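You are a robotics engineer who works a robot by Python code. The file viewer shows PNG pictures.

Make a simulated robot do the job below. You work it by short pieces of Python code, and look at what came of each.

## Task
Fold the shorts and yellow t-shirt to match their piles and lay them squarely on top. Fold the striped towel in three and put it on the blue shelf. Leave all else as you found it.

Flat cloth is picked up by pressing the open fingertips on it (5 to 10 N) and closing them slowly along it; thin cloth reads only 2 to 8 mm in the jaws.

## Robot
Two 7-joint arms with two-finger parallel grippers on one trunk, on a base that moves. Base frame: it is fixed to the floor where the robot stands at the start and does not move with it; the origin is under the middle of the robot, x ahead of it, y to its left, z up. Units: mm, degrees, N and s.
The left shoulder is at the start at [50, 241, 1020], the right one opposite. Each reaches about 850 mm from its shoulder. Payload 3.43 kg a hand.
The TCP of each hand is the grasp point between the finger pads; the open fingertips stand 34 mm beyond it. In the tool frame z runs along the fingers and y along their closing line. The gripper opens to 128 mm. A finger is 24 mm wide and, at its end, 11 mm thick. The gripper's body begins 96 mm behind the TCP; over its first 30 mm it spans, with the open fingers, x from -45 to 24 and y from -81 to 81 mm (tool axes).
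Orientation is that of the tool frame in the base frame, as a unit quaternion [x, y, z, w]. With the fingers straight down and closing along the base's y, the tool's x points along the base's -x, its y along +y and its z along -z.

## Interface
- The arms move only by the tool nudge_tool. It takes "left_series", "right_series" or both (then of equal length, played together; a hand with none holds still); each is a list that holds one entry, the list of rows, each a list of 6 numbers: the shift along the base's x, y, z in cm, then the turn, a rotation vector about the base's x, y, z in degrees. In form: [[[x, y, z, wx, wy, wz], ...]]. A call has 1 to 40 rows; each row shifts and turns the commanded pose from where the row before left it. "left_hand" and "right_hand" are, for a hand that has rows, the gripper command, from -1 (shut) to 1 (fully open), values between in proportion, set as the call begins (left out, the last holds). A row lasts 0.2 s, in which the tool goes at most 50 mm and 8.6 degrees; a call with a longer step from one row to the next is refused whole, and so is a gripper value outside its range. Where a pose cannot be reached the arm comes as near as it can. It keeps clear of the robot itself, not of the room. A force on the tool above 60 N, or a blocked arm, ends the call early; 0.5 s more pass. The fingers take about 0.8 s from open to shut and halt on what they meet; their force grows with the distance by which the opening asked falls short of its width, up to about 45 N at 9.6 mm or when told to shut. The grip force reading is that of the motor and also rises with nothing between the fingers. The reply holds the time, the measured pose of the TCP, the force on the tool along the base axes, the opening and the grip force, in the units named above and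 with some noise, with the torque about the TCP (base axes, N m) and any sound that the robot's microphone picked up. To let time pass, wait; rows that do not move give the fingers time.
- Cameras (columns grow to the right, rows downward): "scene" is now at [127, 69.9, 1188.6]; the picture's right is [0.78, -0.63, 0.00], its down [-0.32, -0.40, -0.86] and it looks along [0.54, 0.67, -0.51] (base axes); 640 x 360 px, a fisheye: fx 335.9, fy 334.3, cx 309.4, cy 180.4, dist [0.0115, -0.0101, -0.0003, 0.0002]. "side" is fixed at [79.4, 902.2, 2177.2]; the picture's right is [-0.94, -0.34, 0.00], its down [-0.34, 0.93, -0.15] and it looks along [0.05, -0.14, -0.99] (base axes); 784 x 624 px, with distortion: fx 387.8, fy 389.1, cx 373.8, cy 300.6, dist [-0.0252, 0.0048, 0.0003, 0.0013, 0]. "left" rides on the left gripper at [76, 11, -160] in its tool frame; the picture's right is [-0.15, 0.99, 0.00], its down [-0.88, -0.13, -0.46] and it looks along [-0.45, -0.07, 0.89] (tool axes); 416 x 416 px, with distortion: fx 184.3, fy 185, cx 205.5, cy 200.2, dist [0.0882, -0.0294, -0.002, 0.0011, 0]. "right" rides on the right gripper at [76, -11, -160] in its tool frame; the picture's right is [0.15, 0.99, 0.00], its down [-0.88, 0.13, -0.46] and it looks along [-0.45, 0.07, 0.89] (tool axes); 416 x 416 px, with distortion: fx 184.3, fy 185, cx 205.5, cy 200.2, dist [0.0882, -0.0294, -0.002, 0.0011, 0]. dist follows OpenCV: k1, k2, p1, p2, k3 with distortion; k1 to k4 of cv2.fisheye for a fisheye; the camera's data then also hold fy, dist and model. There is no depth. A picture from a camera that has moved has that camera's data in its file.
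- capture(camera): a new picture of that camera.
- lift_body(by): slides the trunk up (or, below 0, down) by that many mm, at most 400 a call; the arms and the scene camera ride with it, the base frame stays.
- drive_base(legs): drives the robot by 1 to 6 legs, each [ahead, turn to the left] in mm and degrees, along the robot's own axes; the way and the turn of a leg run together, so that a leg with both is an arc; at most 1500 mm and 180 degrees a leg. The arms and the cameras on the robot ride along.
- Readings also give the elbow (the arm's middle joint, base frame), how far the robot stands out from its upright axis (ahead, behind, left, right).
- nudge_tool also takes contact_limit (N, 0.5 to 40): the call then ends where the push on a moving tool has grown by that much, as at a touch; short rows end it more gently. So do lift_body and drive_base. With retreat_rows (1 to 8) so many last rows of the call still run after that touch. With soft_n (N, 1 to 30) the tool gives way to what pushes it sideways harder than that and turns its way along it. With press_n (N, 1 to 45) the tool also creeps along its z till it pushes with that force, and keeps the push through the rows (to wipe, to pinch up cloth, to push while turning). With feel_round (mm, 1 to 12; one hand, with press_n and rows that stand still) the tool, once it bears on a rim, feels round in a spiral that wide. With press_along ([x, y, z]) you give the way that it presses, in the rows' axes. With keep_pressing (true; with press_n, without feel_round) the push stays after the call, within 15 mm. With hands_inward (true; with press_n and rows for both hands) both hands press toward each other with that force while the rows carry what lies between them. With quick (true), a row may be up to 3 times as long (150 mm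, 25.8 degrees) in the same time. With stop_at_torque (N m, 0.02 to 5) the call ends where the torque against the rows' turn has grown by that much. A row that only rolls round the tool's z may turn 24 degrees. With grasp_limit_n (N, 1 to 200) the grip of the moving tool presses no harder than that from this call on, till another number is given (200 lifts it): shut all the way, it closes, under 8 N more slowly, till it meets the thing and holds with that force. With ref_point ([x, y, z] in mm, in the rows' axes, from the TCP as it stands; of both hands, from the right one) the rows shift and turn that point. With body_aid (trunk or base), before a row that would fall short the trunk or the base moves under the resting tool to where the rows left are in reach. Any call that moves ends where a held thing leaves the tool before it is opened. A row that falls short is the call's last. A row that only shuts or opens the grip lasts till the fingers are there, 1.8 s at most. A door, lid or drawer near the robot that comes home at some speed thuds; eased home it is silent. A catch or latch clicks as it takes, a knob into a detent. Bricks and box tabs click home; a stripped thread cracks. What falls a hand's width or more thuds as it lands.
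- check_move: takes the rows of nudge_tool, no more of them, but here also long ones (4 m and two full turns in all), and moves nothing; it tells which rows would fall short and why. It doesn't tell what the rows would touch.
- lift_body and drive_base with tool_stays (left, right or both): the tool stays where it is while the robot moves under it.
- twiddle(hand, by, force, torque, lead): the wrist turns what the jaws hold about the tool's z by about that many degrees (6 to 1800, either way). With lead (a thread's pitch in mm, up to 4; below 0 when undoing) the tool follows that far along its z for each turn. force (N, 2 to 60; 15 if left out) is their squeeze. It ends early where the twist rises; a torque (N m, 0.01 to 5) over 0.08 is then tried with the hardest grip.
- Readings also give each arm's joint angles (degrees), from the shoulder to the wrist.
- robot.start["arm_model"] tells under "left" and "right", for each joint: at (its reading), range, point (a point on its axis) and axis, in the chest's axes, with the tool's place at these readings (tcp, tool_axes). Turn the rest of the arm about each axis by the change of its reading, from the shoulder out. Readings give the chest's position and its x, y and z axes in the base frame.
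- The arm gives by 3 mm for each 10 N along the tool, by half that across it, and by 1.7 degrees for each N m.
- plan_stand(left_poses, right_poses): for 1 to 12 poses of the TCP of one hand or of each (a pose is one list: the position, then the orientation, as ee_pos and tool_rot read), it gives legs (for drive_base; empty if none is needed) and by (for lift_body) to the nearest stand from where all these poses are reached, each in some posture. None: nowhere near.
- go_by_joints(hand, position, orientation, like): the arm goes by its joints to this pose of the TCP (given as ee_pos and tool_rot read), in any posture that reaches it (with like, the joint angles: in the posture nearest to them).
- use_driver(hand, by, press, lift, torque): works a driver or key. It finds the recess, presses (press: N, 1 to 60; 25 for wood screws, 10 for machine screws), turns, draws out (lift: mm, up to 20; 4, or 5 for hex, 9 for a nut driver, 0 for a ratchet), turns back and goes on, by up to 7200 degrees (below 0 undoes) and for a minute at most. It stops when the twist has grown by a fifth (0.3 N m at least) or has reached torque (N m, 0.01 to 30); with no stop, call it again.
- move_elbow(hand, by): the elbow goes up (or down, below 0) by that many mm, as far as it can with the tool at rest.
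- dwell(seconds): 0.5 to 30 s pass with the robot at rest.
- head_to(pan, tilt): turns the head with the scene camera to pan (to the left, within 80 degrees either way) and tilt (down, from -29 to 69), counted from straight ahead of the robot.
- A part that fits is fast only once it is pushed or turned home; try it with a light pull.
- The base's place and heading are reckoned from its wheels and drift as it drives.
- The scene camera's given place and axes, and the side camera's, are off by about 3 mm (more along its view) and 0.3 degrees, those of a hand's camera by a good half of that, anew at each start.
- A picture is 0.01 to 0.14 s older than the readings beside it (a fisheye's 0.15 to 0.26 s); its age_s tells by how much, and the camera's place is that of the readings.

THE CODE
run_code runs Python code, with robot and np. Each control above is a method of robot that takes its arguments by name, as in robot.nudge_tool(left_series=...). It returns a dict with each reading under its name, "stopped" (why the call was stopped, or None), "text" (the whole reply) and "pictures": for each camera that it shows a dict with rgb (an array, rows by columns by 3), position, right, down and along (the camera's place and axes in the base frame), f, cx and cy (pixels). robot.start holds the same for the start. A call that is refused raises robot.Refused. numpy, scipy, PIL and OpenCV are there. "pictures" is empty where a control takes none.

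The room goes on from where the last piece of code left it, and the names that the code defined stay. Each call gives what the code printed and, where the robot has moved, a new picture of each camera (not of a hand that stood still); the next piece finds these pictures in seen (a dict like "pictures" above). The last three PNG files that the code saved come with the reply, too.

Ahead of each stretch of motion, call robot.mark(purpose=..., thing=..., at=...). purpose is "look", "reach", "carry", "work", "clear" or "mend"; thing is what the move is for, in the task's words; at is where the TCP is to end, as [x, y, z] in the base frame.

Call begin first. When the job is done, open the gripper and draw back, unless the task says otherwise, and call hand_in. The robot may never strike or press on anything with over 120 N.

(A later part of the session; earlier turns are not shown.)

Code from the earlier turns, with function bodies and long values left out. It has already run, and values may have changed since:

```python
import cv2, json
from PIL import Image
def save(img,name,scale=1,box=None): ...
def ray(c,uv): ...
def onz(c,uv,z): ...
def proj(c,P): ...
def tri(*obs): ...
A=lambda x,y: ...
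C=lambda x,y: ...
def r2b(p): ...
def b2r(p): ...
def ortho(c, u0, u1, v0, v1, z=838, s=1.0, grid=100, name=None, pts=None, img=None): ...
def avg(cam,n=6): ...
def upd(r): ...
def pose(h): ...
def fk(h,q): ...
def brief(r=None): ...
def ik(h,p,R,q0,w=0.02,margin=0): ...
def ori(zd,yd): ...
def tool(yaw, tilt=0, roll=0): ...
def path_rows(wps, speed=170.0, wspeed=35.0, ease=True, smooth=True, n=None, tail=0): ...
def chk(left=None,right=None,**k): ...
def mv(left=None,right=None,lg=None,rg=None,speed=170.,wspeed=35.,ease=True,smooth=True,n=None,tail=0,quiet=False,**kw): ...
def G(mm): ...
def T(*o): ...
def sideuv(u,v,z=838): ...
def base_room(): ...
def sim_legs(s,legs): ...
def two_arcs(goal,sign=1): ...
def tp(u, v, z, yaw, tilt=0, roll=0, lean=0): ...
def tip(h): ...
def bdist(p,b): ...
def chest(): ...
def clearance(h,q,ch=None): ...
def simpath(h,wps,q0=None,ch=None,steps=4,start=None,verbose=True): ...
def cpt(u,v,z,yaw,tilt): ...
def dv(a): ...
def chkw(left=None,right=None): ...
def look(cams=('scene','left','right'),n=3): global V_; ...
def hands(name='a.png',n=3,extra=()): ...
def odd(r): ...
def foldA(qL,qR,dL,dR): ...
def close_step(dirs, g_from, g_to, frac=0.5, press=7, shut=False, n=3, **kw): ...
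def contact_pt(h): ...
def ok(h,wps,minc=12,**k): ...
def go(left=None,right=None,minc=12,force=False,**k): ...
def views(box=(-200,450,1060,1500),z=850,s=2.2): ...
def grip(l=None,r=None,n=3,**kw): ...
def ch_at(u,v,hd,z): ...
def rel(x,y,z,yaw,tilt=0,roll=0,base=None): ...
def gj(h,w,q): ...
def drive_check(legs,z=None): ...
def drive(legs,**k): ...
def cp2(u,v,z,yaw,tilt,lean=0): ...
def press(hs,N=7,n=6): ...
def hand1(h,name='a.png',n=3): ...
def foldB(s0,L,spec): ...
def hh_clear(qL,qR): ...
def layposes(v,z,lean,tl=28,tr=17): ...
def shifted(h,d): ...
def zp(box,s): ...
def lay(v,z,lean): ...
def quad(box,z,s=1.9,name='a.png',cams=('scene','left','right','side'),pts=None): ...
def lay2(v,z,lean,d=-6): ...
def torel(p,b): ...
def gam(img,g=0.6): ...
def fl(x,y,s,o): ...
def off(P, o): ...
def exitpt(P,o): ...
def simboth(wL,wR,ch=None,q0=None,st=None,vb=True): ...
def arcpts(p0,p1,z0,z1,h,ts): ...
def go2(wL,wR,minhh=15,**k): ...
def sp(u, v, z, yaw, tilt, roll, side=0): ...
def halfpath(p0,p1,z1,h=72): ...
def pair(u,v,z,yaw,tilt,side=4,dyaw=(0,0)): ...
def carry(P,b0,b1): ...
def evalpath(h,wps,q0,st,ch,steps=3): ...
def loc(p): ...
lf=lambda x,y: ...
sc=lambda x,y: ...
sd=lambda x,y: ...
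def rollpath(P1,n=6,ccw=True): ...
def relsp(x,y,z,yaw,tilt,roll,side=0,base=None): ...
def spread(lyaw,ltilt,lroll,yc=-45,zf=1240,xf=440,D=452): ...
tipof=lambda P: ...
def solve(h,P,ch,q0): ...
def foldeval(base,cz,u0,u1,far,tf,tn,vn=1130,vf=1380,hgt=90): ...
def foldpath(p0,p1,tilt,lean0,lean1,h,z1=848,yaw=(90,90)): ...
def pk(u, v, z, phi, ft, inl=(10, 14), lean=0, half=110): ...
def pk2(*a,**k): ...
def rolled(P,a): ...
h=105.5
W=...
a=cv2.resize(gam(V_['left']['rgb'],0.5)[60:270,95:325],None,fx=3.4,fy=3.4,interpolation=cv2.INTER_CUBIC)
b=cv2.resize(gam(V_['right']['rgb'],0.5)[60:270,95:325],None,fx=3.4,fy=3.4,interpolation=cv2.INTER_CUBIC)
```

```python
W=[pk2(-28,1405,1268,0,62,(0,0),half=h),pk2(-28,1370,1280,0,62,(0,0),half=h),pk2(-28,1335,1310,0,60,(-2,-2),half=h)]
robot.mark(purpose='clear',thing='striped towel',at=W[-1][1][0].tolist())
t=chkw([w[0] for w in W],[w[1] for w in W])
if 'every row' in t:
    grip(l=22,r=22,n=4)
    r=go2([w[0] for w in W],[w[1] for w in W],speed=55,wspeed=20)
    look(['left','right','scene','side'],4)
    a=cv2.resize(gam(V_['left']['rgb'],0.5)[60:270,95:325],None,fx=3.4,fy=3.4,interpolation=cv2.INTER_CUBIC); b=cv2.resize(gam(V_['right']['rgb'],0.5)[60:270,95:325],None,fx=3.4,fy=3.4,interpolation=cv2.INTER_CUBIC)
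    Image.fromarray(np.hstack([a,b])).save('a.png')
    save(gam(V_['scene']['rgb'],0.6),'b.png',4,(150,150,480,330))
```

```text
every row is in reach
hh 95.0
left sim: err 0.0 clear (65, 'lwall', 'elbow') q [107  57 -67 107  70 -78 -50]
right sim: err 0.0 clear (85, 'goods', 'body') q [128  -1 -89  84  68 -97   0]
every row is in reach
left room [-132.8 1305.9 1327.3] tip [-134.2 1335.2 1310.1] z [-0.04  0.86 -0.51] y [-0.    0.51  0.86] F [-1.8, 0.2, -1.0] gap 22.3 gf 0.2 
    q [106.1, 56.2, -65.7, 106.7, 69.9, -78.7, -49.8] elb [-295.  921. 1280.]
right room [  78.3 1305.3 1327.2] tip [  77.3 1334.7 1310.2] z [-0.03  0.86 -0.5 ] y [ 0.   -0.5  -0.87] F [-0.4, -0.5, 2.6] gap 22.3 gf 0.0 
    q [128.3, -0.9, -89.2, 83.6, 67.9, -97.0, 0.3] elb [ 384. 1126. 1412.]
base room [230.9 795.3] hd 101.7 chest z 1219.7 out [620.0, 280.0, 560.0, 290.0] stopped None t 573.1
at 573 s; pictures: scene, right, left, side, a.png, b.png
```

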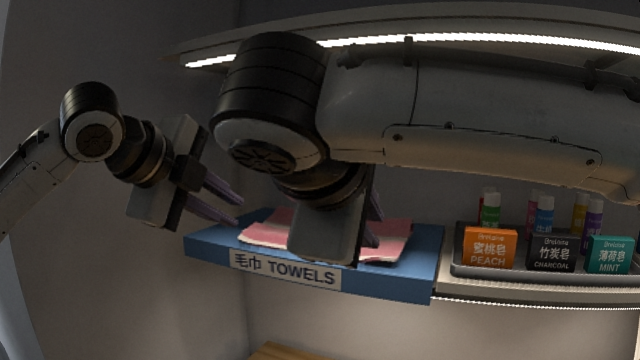

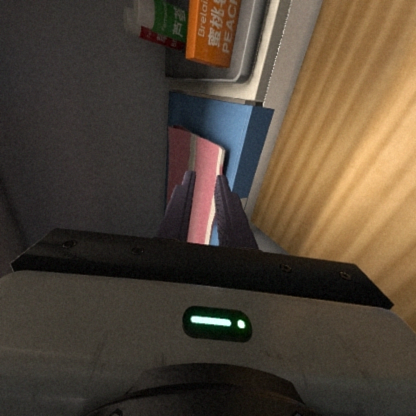

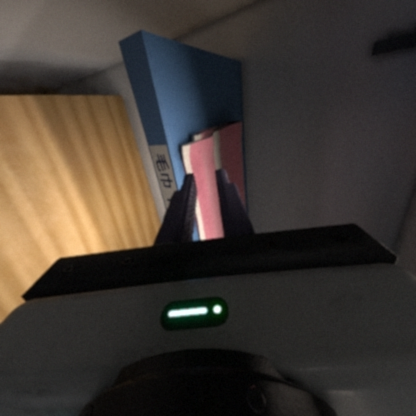

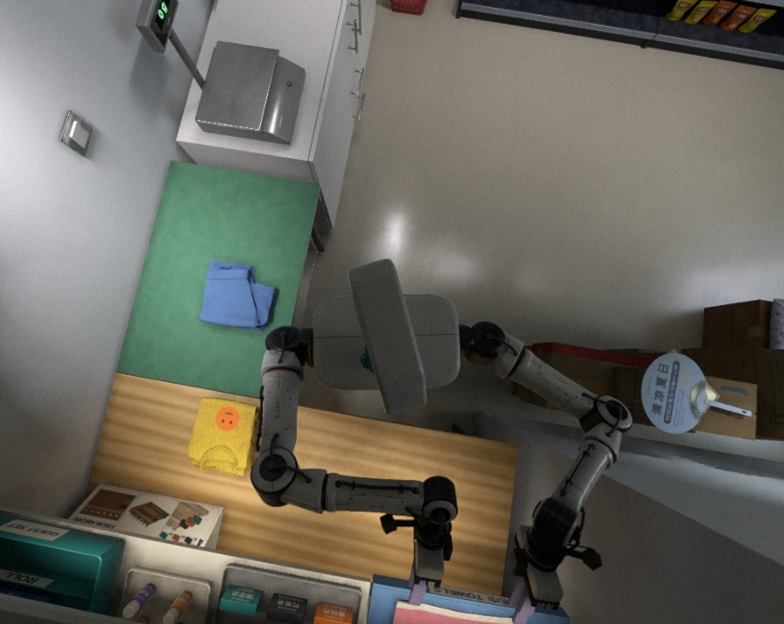

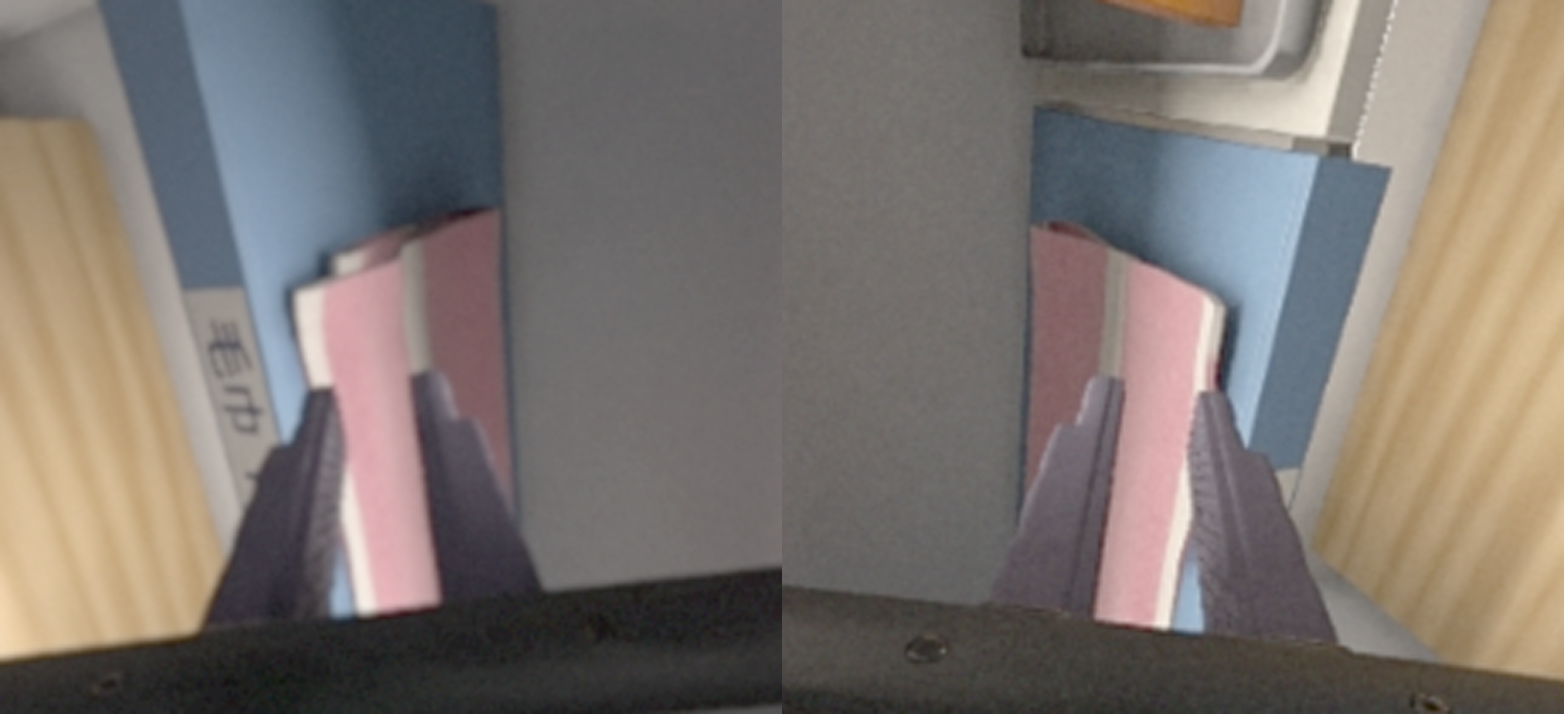

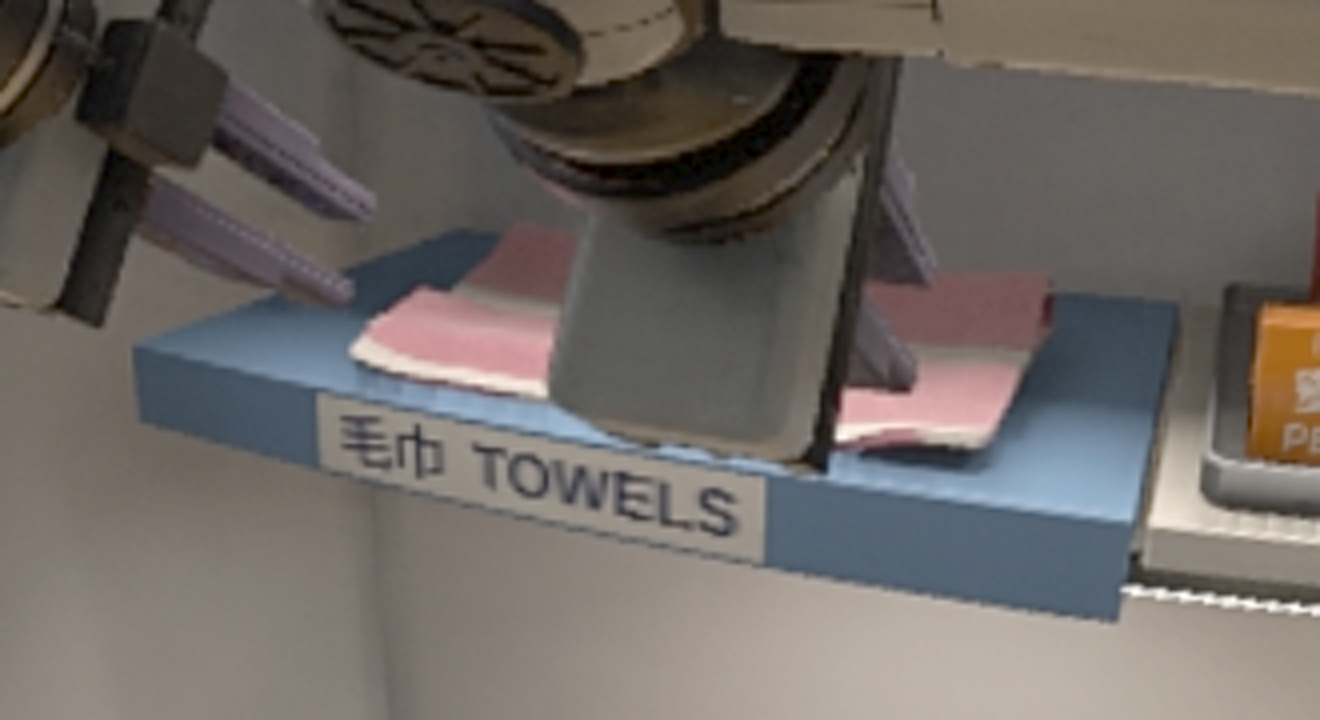

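```python
look(['left','right','scene','side'],10)
a=ortho(V_['left'],-240,-40,1340,1640,z=1250,s=3,grid=20,img=gam(V_['left']['rgb'],0.55)); b=ortho(V_['right'],-20,180,1340,1640,z=1250,s=3,grid=20,img=gam(V_['right']['rgb'],0.55))
Image.fromarray(np.hstack([a,b])).save('a.png')
save(gam(V_['left']['rgb'],0.45),'b.png',12,(165,105,260,185))
s_=lambda x,y:(150+x/4,150+y/4); l_=lambda x,y:(95+x/3.4,60+y/3.4); r_=lambda x,y:(95+(x-782)/3.4,60+y/3.4)
print('flap L corner',T((V_['scene'],s_(350,350)),(V_['left'],l_(293,290))))
print('hump',T((V_['scene'],s_(418,287)),(V_['left'],l_(400,260))))
print('far L',T((V_['scene'],s_(512,227)),(V_['left'],l_(497,210))))
print('flap R corner',T((V_['scene'],s_(985,445)),(V_['right'],r_(1222,305))))
print('stripe R',T((V_['scene'],s_(1030,352)),(V_['right'],r_(1112,252))))
print('far R',T((V_['scene'],s_(1050,276)),(V_['right'],r_(1032,226))))
```

```text
flap L corner (array([-167., 1379., 1251.]), [0.6, 0.6])
hump (array([-168., 1435., 1268.]), [1.7, 1.7])
far L (array([-177., 1533., 1276.]), [2.1, 2.1])
flap R corner (array([  99., 1389., 1250.]), [0.3, 0.3])
stripe R (array([  99., 1479., 1258.]), [0.0, 0.0])
far R (array([  94., 1565., 1269.]), [0.2, 0.2])
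at 573 s; pictures: a.png, b.png
```

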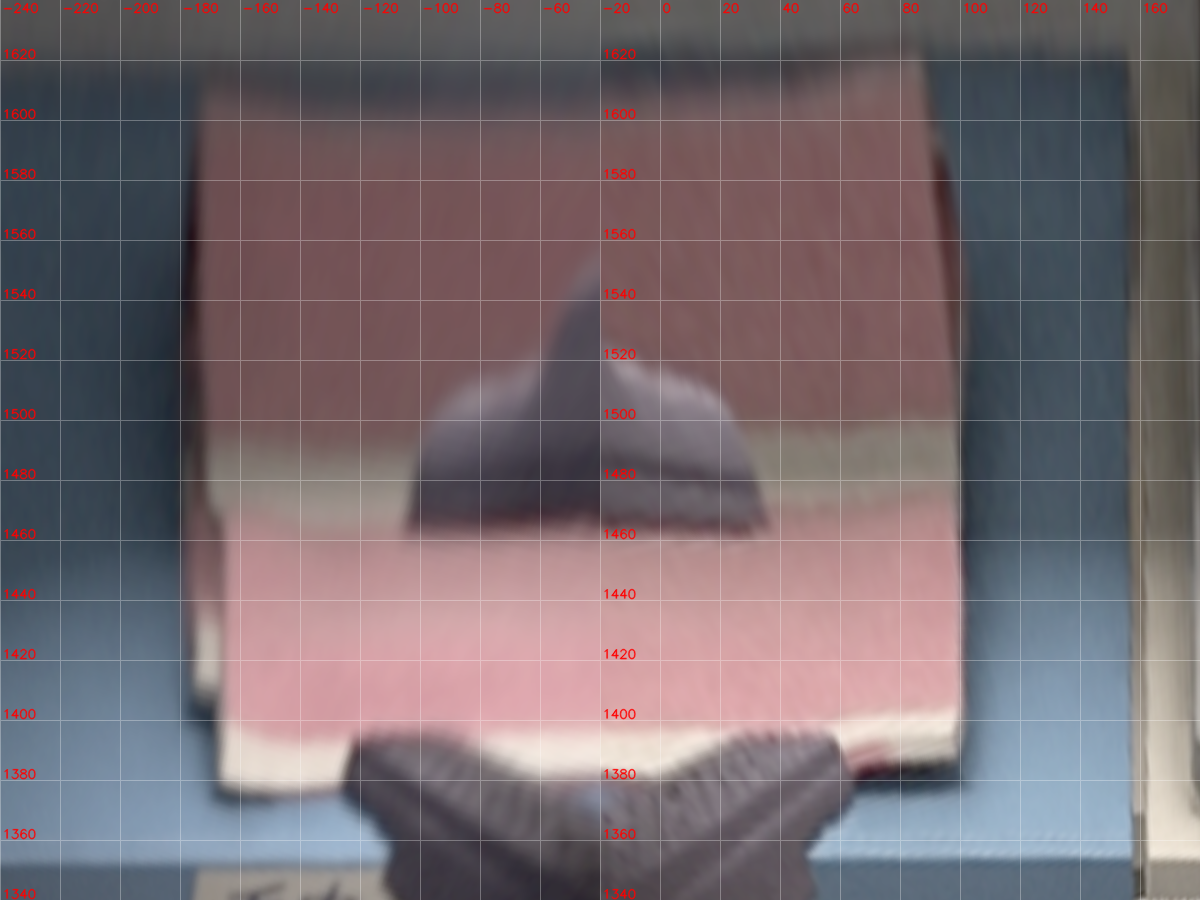

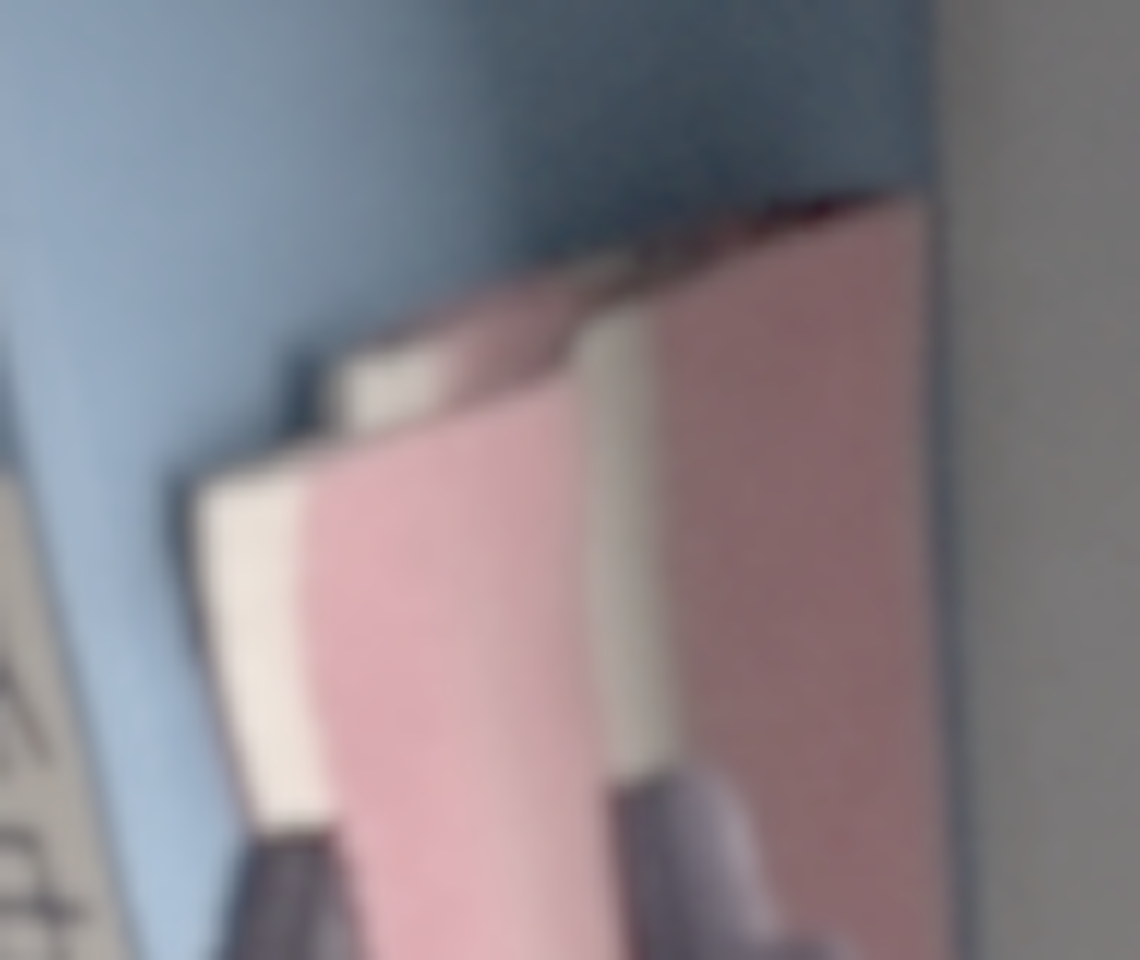

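```python
def padpose(u,v,z,yaw,tilt,roll,g=0):
    # the lower finger's outer tip edge at (u,v,z)
    d=11+g/2; t=np.radians(tilt); c=np.array([u,v])+d*np.cos(t)*dv(yaw)
    return tp(c[0],c[1],z+d*np.sin(t),yaw,tilt,roll)
uL,uR=-122,48
pl=lambda v,z,t=50:padpose(uL,v,z,94,t,90); pr=lambda v,z,t=50:padpose(uR,v,z,104,t,-90)
path=[(1450,1305,55),(1540,1281,50),(1548,1263,50),(1555,1249,50)]
wL=[pl(*p) for p in path]; wR=[pr(*p) for p in path]
simboth(wL,wR); chkw(wL,wR)
```

```text
left q [108  34 -70  73  67 -75 -59] err 0.0 elb [-223. 1011. 1307.] (61, 'lwall', 'elbow')
right q [120  -2 -89  56  69 -77 -31] err 0.0 elb [ 370. 1147. 1376.] (65, 'upshelf', 'body')
   hh 91.0 dist 161
left q [110  10 -70  26  70 -68 -82] err 0.0 elb [-109. 1071. 1329.] (26, 'upshelf', 'wrist')
right q [115 -21 -85   7  74 -66 -61] err 13.5 elb [ 278. 1118. 1339.] (32, 'upshelf', 'wrist')
   hh 98.0 dist 160
left q [108  10 -70  25  70 -66 -82] err 0.0 elb [-108. 1075. 1320.] (29, 'upshelf', 'wrist')
right q [113 -21 -86   7  74 -64 -61] err 13.3 elb [ 278. 1122. 1330.] (20, 'goods', 'cam')
   hh 98.0 dist 160
left q [107   9 -70  23  70 -64 -83] err 0.0 elb [-103. 1079. 1314.] (37, 'shelf', 'body')
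right q [111 -21 -85   8  72 -63 -61] err 13.1 elb [ 278. 1125. 1323.] (7, 'goods', 'cam')
   hh 98.0 dist 160
right hand would fall short: row 2, 3, 4 (row 2: the arm would meet the robot's body; short by 27.0 mm and 1.0 degrees; no clear posture reaches the last pose from here; it does with the base 100.0 mm ahead and 0.0 to the left; it does with the tool turned by [27.0, 13.0, 0.0] degrees about the base axes; with body_aid the robot looks for a place from which the rows are in reach)
at 573 s; pictures: scene, side
```

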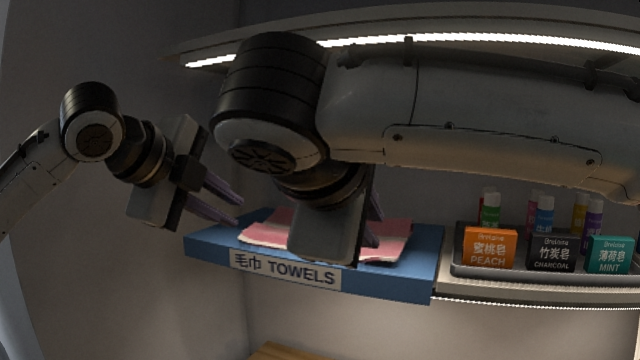

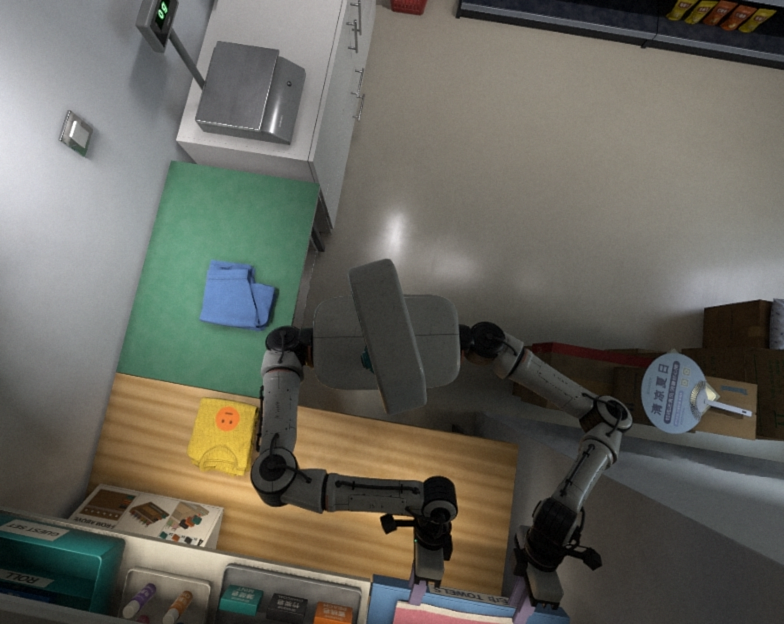

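```python
pl=lambda v,z,t=60,ro=179.9,u=-40:rolled(cp2(u,v,z,90,t,0),ro)
wL=[pl(1360,1325,60,135,-95),pl(1440,1315,60),pl(1538,1283),pl(1547,1264),pl(1555,1249)]
rest_R=[tp(170,1290,1255,92,52,-90),tp(290,1240,1150,95,38,-90),tp(370,1215,1070,98,26,-90)]
wR=rest_R+[rest_R[-1]]*2
simboth(wL,wR); chkw(wL,wR)
```

```text
left q [111  48 -70  99  71 -77 -94] err 0.0 elb [-271.  952. 1306.] (71, 'lwall', 'elbow')
right q [ 126   16  -86  108   76 -102    7] err 0.0 elb [ 470. 1145. 1401.] (139, 'goods', 'body')
   hh 150.0 dist 275
left q [ 113   33  -78   84   67  -70 -137] err 0.0 elb [-216. 1008. 1327.] (39, 'upshelf', 'cam')
right q [119  41 -84 134  85 -99   8] err 0.0 elb [ 596. 1142. 1340.] (137, 'goods', 'body')
   hh 233.0 dist 417
left q [ 108   19  -80   57   67  -59 -149] err 0.0 elb [-155. 1057. 1314.] (28, 'upshelf', 'cam')
right q [111  62 -87 142  87 -92  -7] err 0.0 elb [ 685. 1094. 1278.] (126, 'shelf', 'body')
   hh 349.0 dist 560
left q [ 106   19  -81   56   66  -57 -148] err 0.0 elb [-154. 1061. 1304.] (49, 'upshelf', 'cam')
right q [111  62 -87 142  87 -92  -7] err 0.0 elb [ 685. 1094. 1278.] (126, 'shelf', 'body')
   hh 348.0 dist 559
left q [ 104   18  -81   55   65  -55 -148] err 0.0 elb [-151. 1065. 1297.] (43, 'shelf', 'body')
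right q [111  62 -87 142  87 -92  -7] err 0.0 elb [ 685. 1094. 1278.] (126, 'shelf', 'body')
   hh 347.0 dist 560
every row is in reach
at 573 s; pictures: scene, side
```

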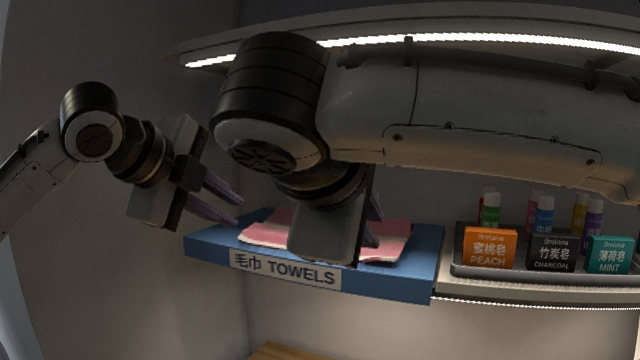

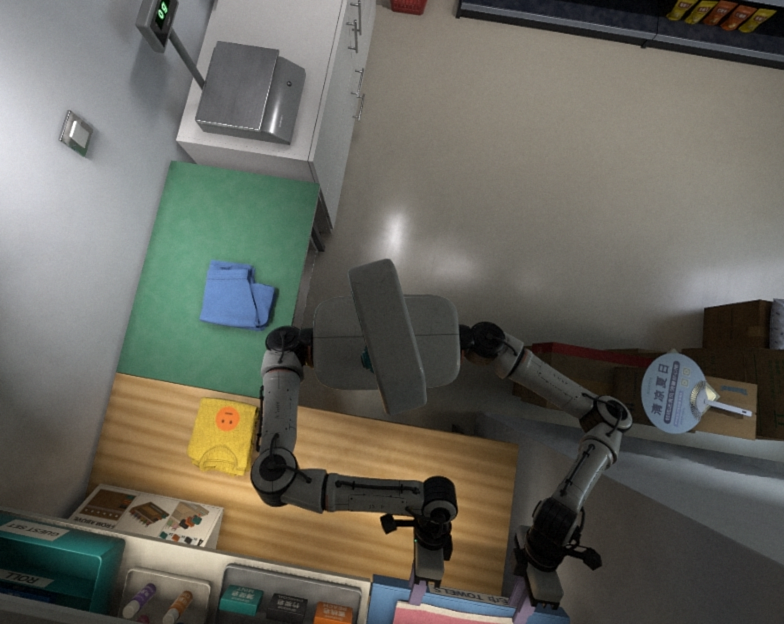

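```python
pl=lambda v,z,t=64,ro=179.9,u=-40:rolled(cp2(u,v,z,90,t,0),ro)
wL=[pl(1335,1322,62,125,-105),pl(1375,1318,64,165,-60),pl(1470,1298)]
rest_R=[tp(170,1290,1255,92,52,-90),tp(290,1245,1150,95,38,-90),tp(360,1230,1070,98,26,-90)]
robot.mark(purpose='mend',thing='striped towel',at=pl(1555,1249)[0].tolist())
r=go2(wL,rest_R,lg=1.0,rg=1.0,speed=140,wspeed=36)
look(['left','scene'],8)
save(gam(V_['scene']['rgb'],0.6),'b.png',5,(190,170,460,310))
ortho(V_['left'],-240,160,1340,1640,z=1255,s=3,grid=20,img=gam(V_['left']['rgb'],0.55),name='a.png')
```

```text
hh 162.0
left sim: err 0.0 clear (49, 'upshelf', 'cam') q [ 109   32  -80   83   61  -63 -135]
right sim: err 0.0 clear (111, 'shelf', 'body') q [110  60 -88 139  85 -92  -8]
every row is in reach
left room [ -39.7 1444.7 1323.8] tip [ -39.5 1475.2 1308.9] z [ 0.01  0.9  -0.44] y [ 1.   -0.01  0.  ] F [-1.1, 0.2, -0.6] gap 128.2 gf 0.0 
    q [109.6, 32.7, -80.9, 82.8, 61.9, -62.5, -134.8] elb [-215. 1015. 1314.]
right room [ 362.8 1214.9 1101. ] tip [ 360.4 1229.6 1070.4] z [-0.07  0.43 -0.9 ] y [ 0.12 -0.89 -0.44] F [-0.6, -0.4, 1.2] gap 127.8 gf 0.1 
    q [112.8, 60.2, -90.9, 139.0, 86.1, -89.9, -8.0] elb [ 678. 1100. 1286.]
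base room [230.9 795.3] hd 101.7 chest z 1219.8 out [740.0, 280.0, 460.0, 560.0] stopped None t 576.9
at 577 s; pictures: scene, right, left, side, b.png, a.png
```

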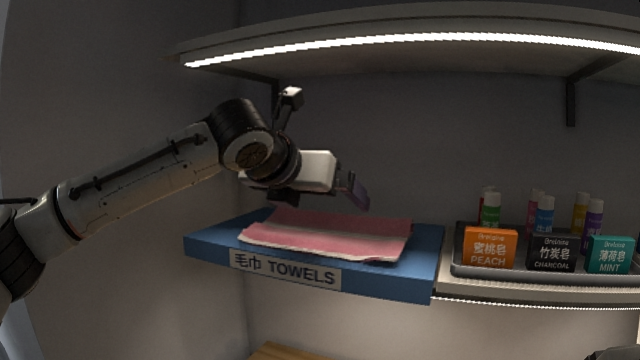

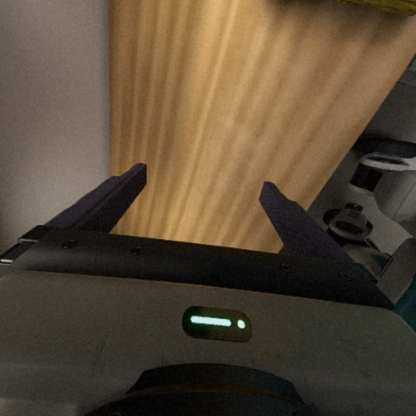

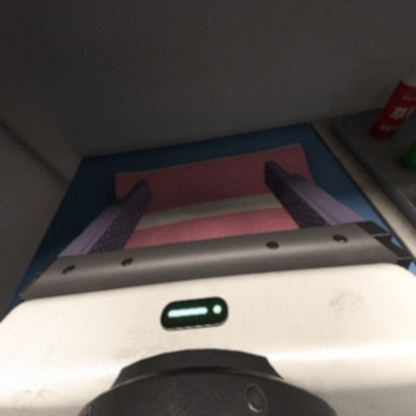

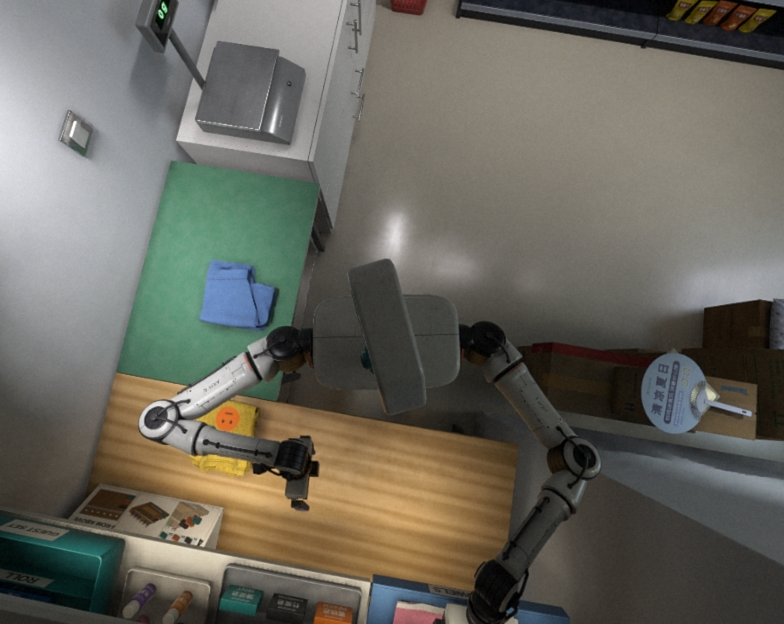

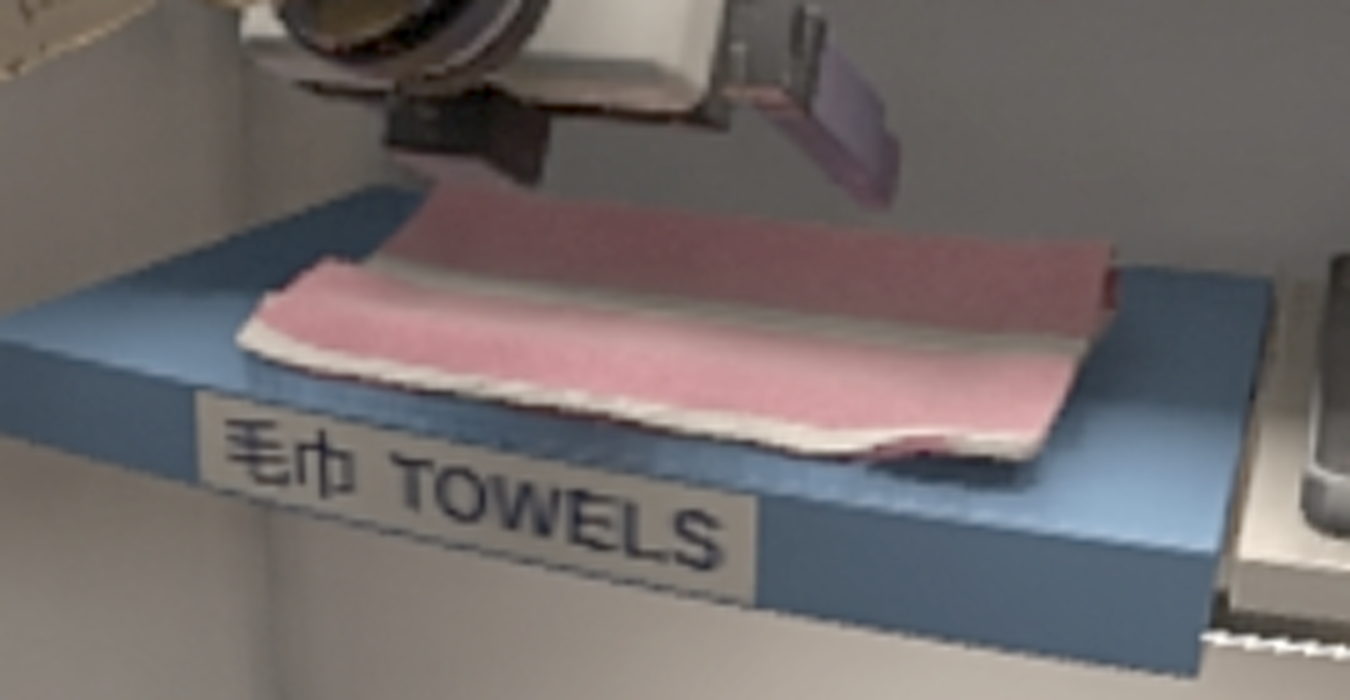

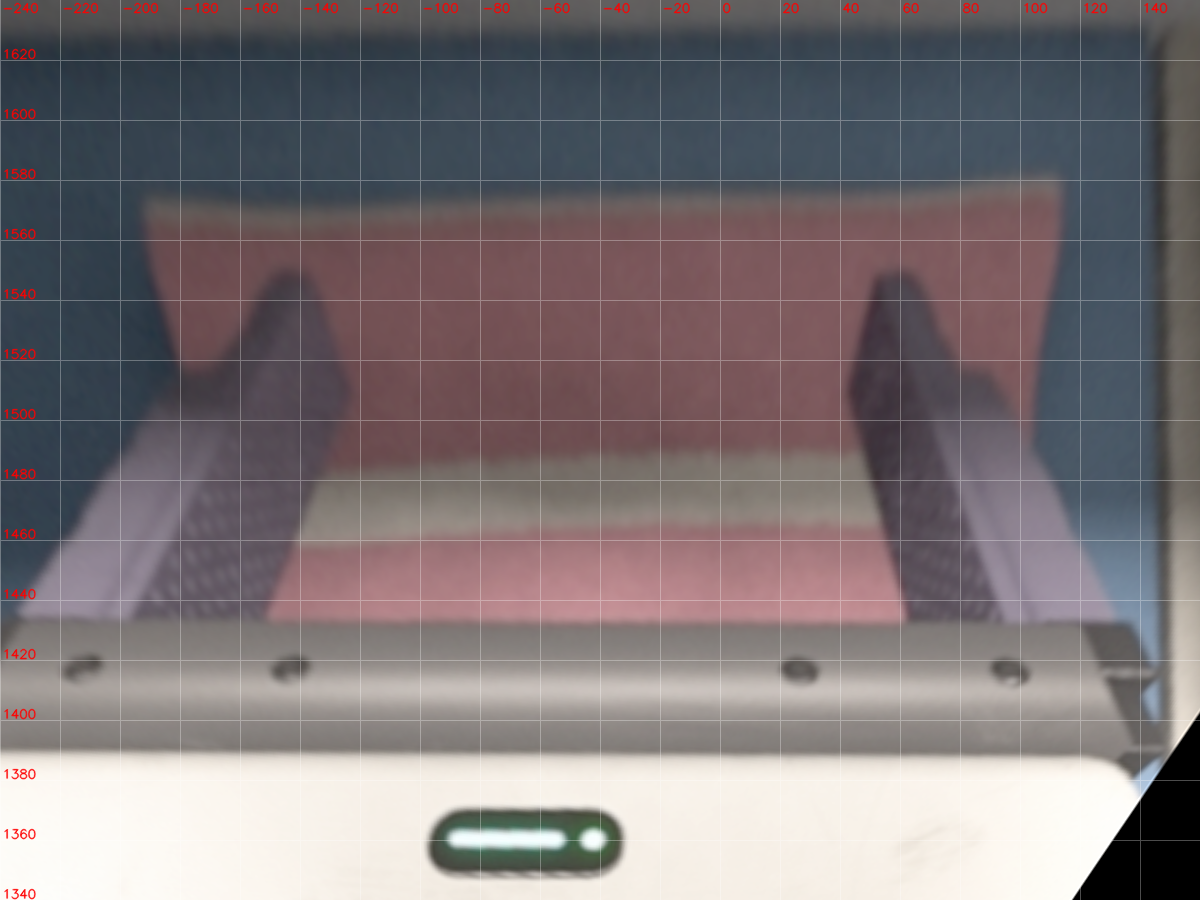

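```python
r=go2([pl(1526,1284),pl(1534,1264),pl(1541,1250)],None,speed=45,tail=2)
print(contact_pt('left').round(1))
look(['left','scene'],4)
save(gam(V_['scene']['rgb'],0.6),'b.png',5,(190,170,460,310))
ortho(V_['left'],-240,160,1440,1640,z=1250,s=3,grid=20,img=gam(V_['left']['rgb'],0.55),name='a.png')
```

```text
hh 321.0
left sim: err 0.0 clear (35, 'shelf', 'body') q [ 104   24  -83   66   60  -53 -140]
every row is in reach
left room [ -39.6 1514.  1278.1] tip [ -39.6 1544.6 1263.3] z [-0.    0.9  -0.44] y [1. 0. 0.] F [-0.1, -1.5, 4.7] gap 127.8 gf 0.2 
    q [103.5, 23.9, -82.2, 66.7, 58.7, -53.5, -139.2] elb [-179. 1052. 1291.]
right room [ 363.  1214.8 1101. ] tip [ 360.6 1229.5 1070.4] z [-0.07  0.43 -0.9 ] y [ 0.12 -0.89 -0.44] F [-0.3, 0.8, 1.1] gap 127.8 gf 0.2 
    q [112.8, 60.2, -90.9, 139.0, 85.9, -89.9, -7.9] elb [ 678. 1100. 1286.]
base room [230.9 795.3] hd 101.7 chest z 1219.8 out [810.0, 280.0, 420.0, 560.0] stopped None t 580.3
[ -39.7 1549.8 1274.1]
at 580 s; pictures: scene, left, side, b.png, a.png
```

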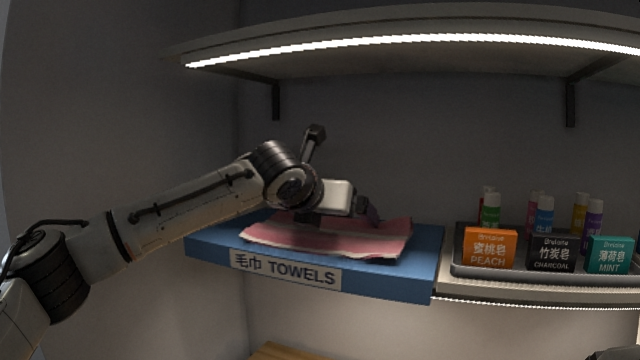

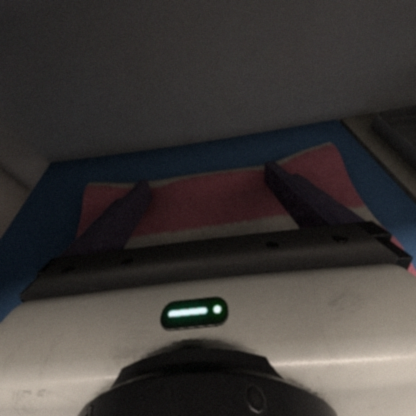

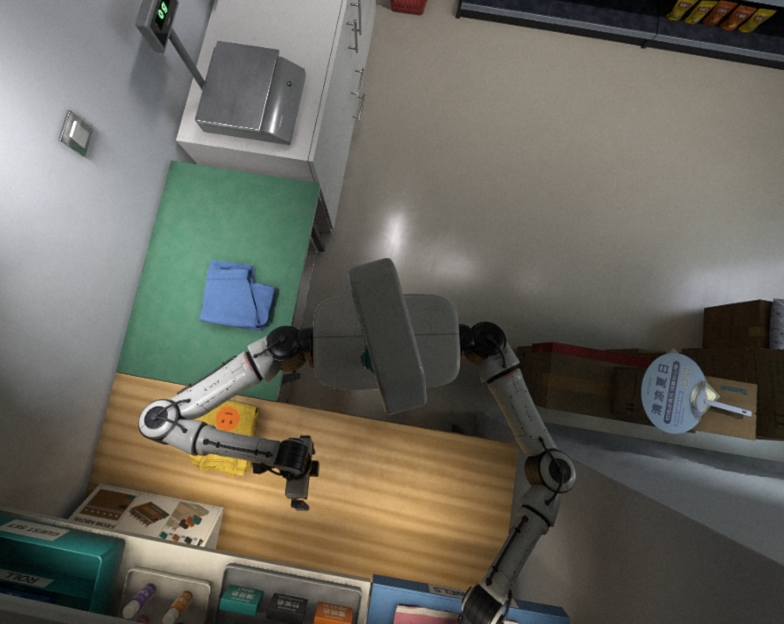

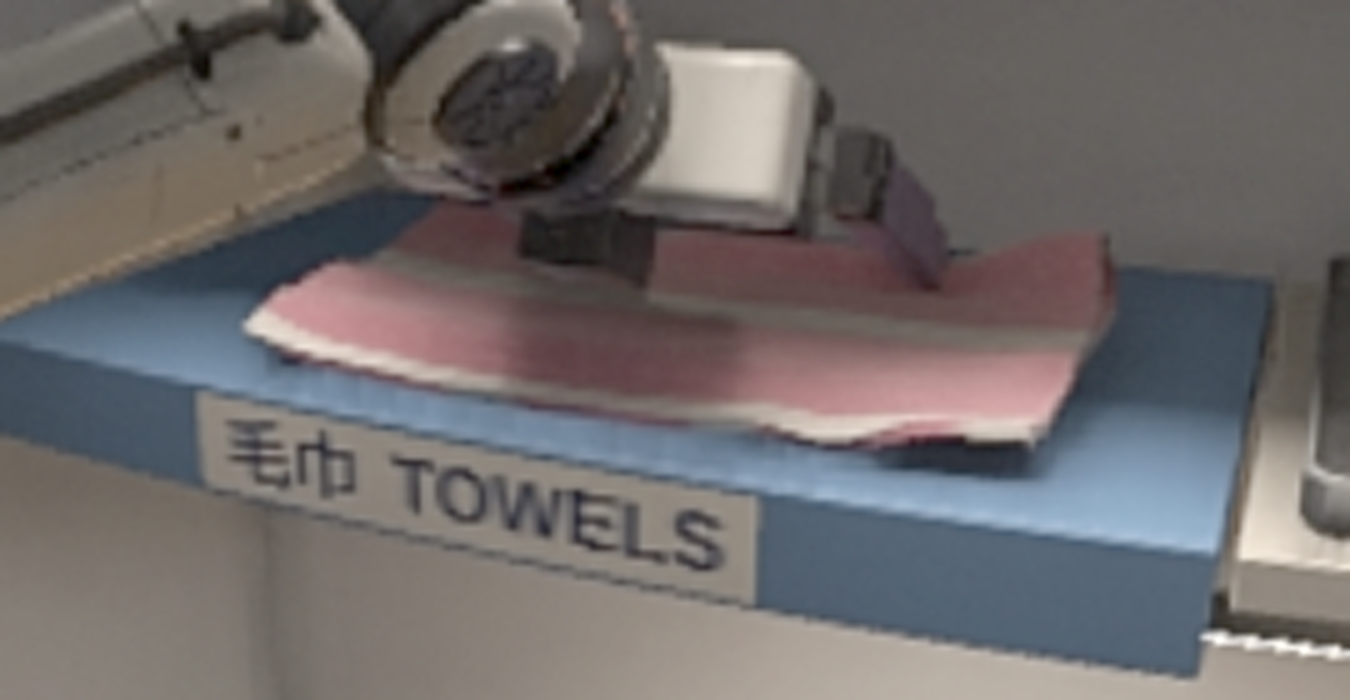

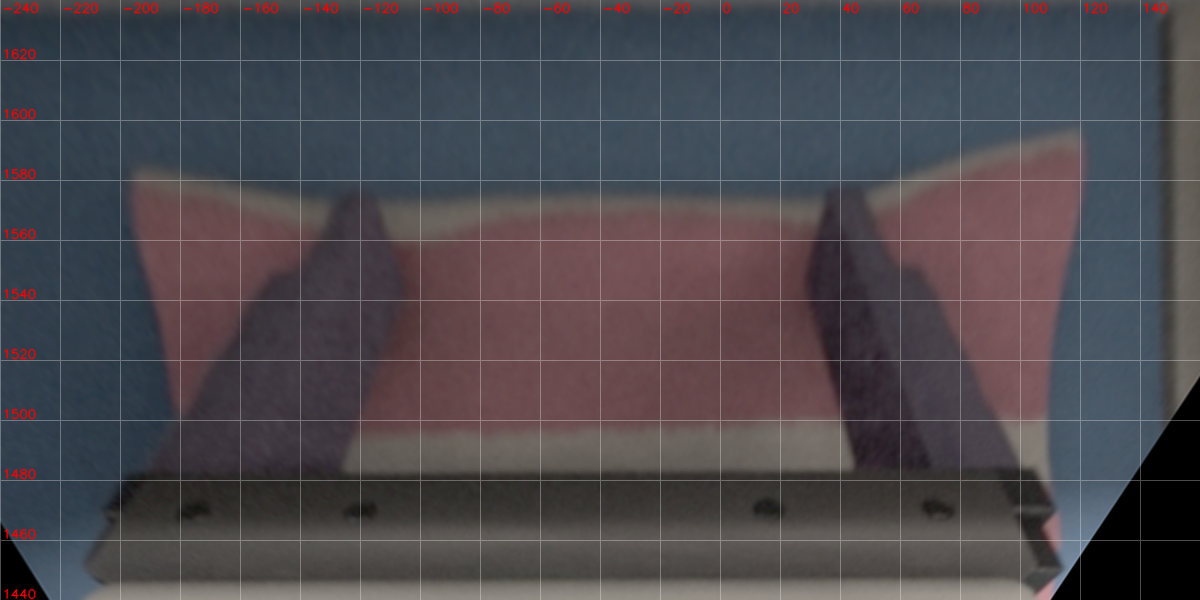

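```python
r=go2([pl(1538,1275,u=-42),pl(1534,1290,u=-70),pl(1532,1288,u=-92)],None,speed=60)
look(['left','scene'],6)
save(gam(V_['scene']['rgb'],0.6),'b.png',5,(190,170,460,310))
ortho(V_['left'],-240,160,1440,1640,z=1250,s=3,grid=20,img=gam(V_['left']['rgb'],0.55),name='a.png'); print(b2r(V_['left']['position']).round())
```

```text
hh 329.0
left sim: err 0.0 clear (48, 'upshelf', 'cam') q [ 106   27  -79   62   66  -54 -150]
every row is in reach
left off by 3.2 mm 0.5 deg
left room [ -92.1 1507.8 1310.7] tip [ -92.3 1538.3 1295.6] z [-0.01  0.9  -0.44] y [ 1.  0. -0.] F [-0.4, 0.1, 0.1] gap 128.2 gf 0.0 
    q [106.3, 27.5, -80.6, 62.6, 66.4, -54.2, -149.9] elb [-193. 1037. 1303.]
right room [ 362.6 1215.3 1100.9] tip [ 360.3 1230.  1070.3] z [-0.07  0.43 -0.9 ] y [ 0.12 -0.89 -0.44] F [0.0, 0.7, -0.3] gap 127.8 gf 0.0 
    q [112.7, 60.2, -91.0, 139.0, 85.8, -89.9, -7.9] elb [ 678. 1100. 1286.]
base room [230.9 795.3] hd 101.7 chest z 1220.4 out [810.0, 280.0, 430.0, 560.0] stopped None t 582.3
[ -79. 1399. 1450.]
at 582 s; pictures: scene, left, side, b.png, a.png
```

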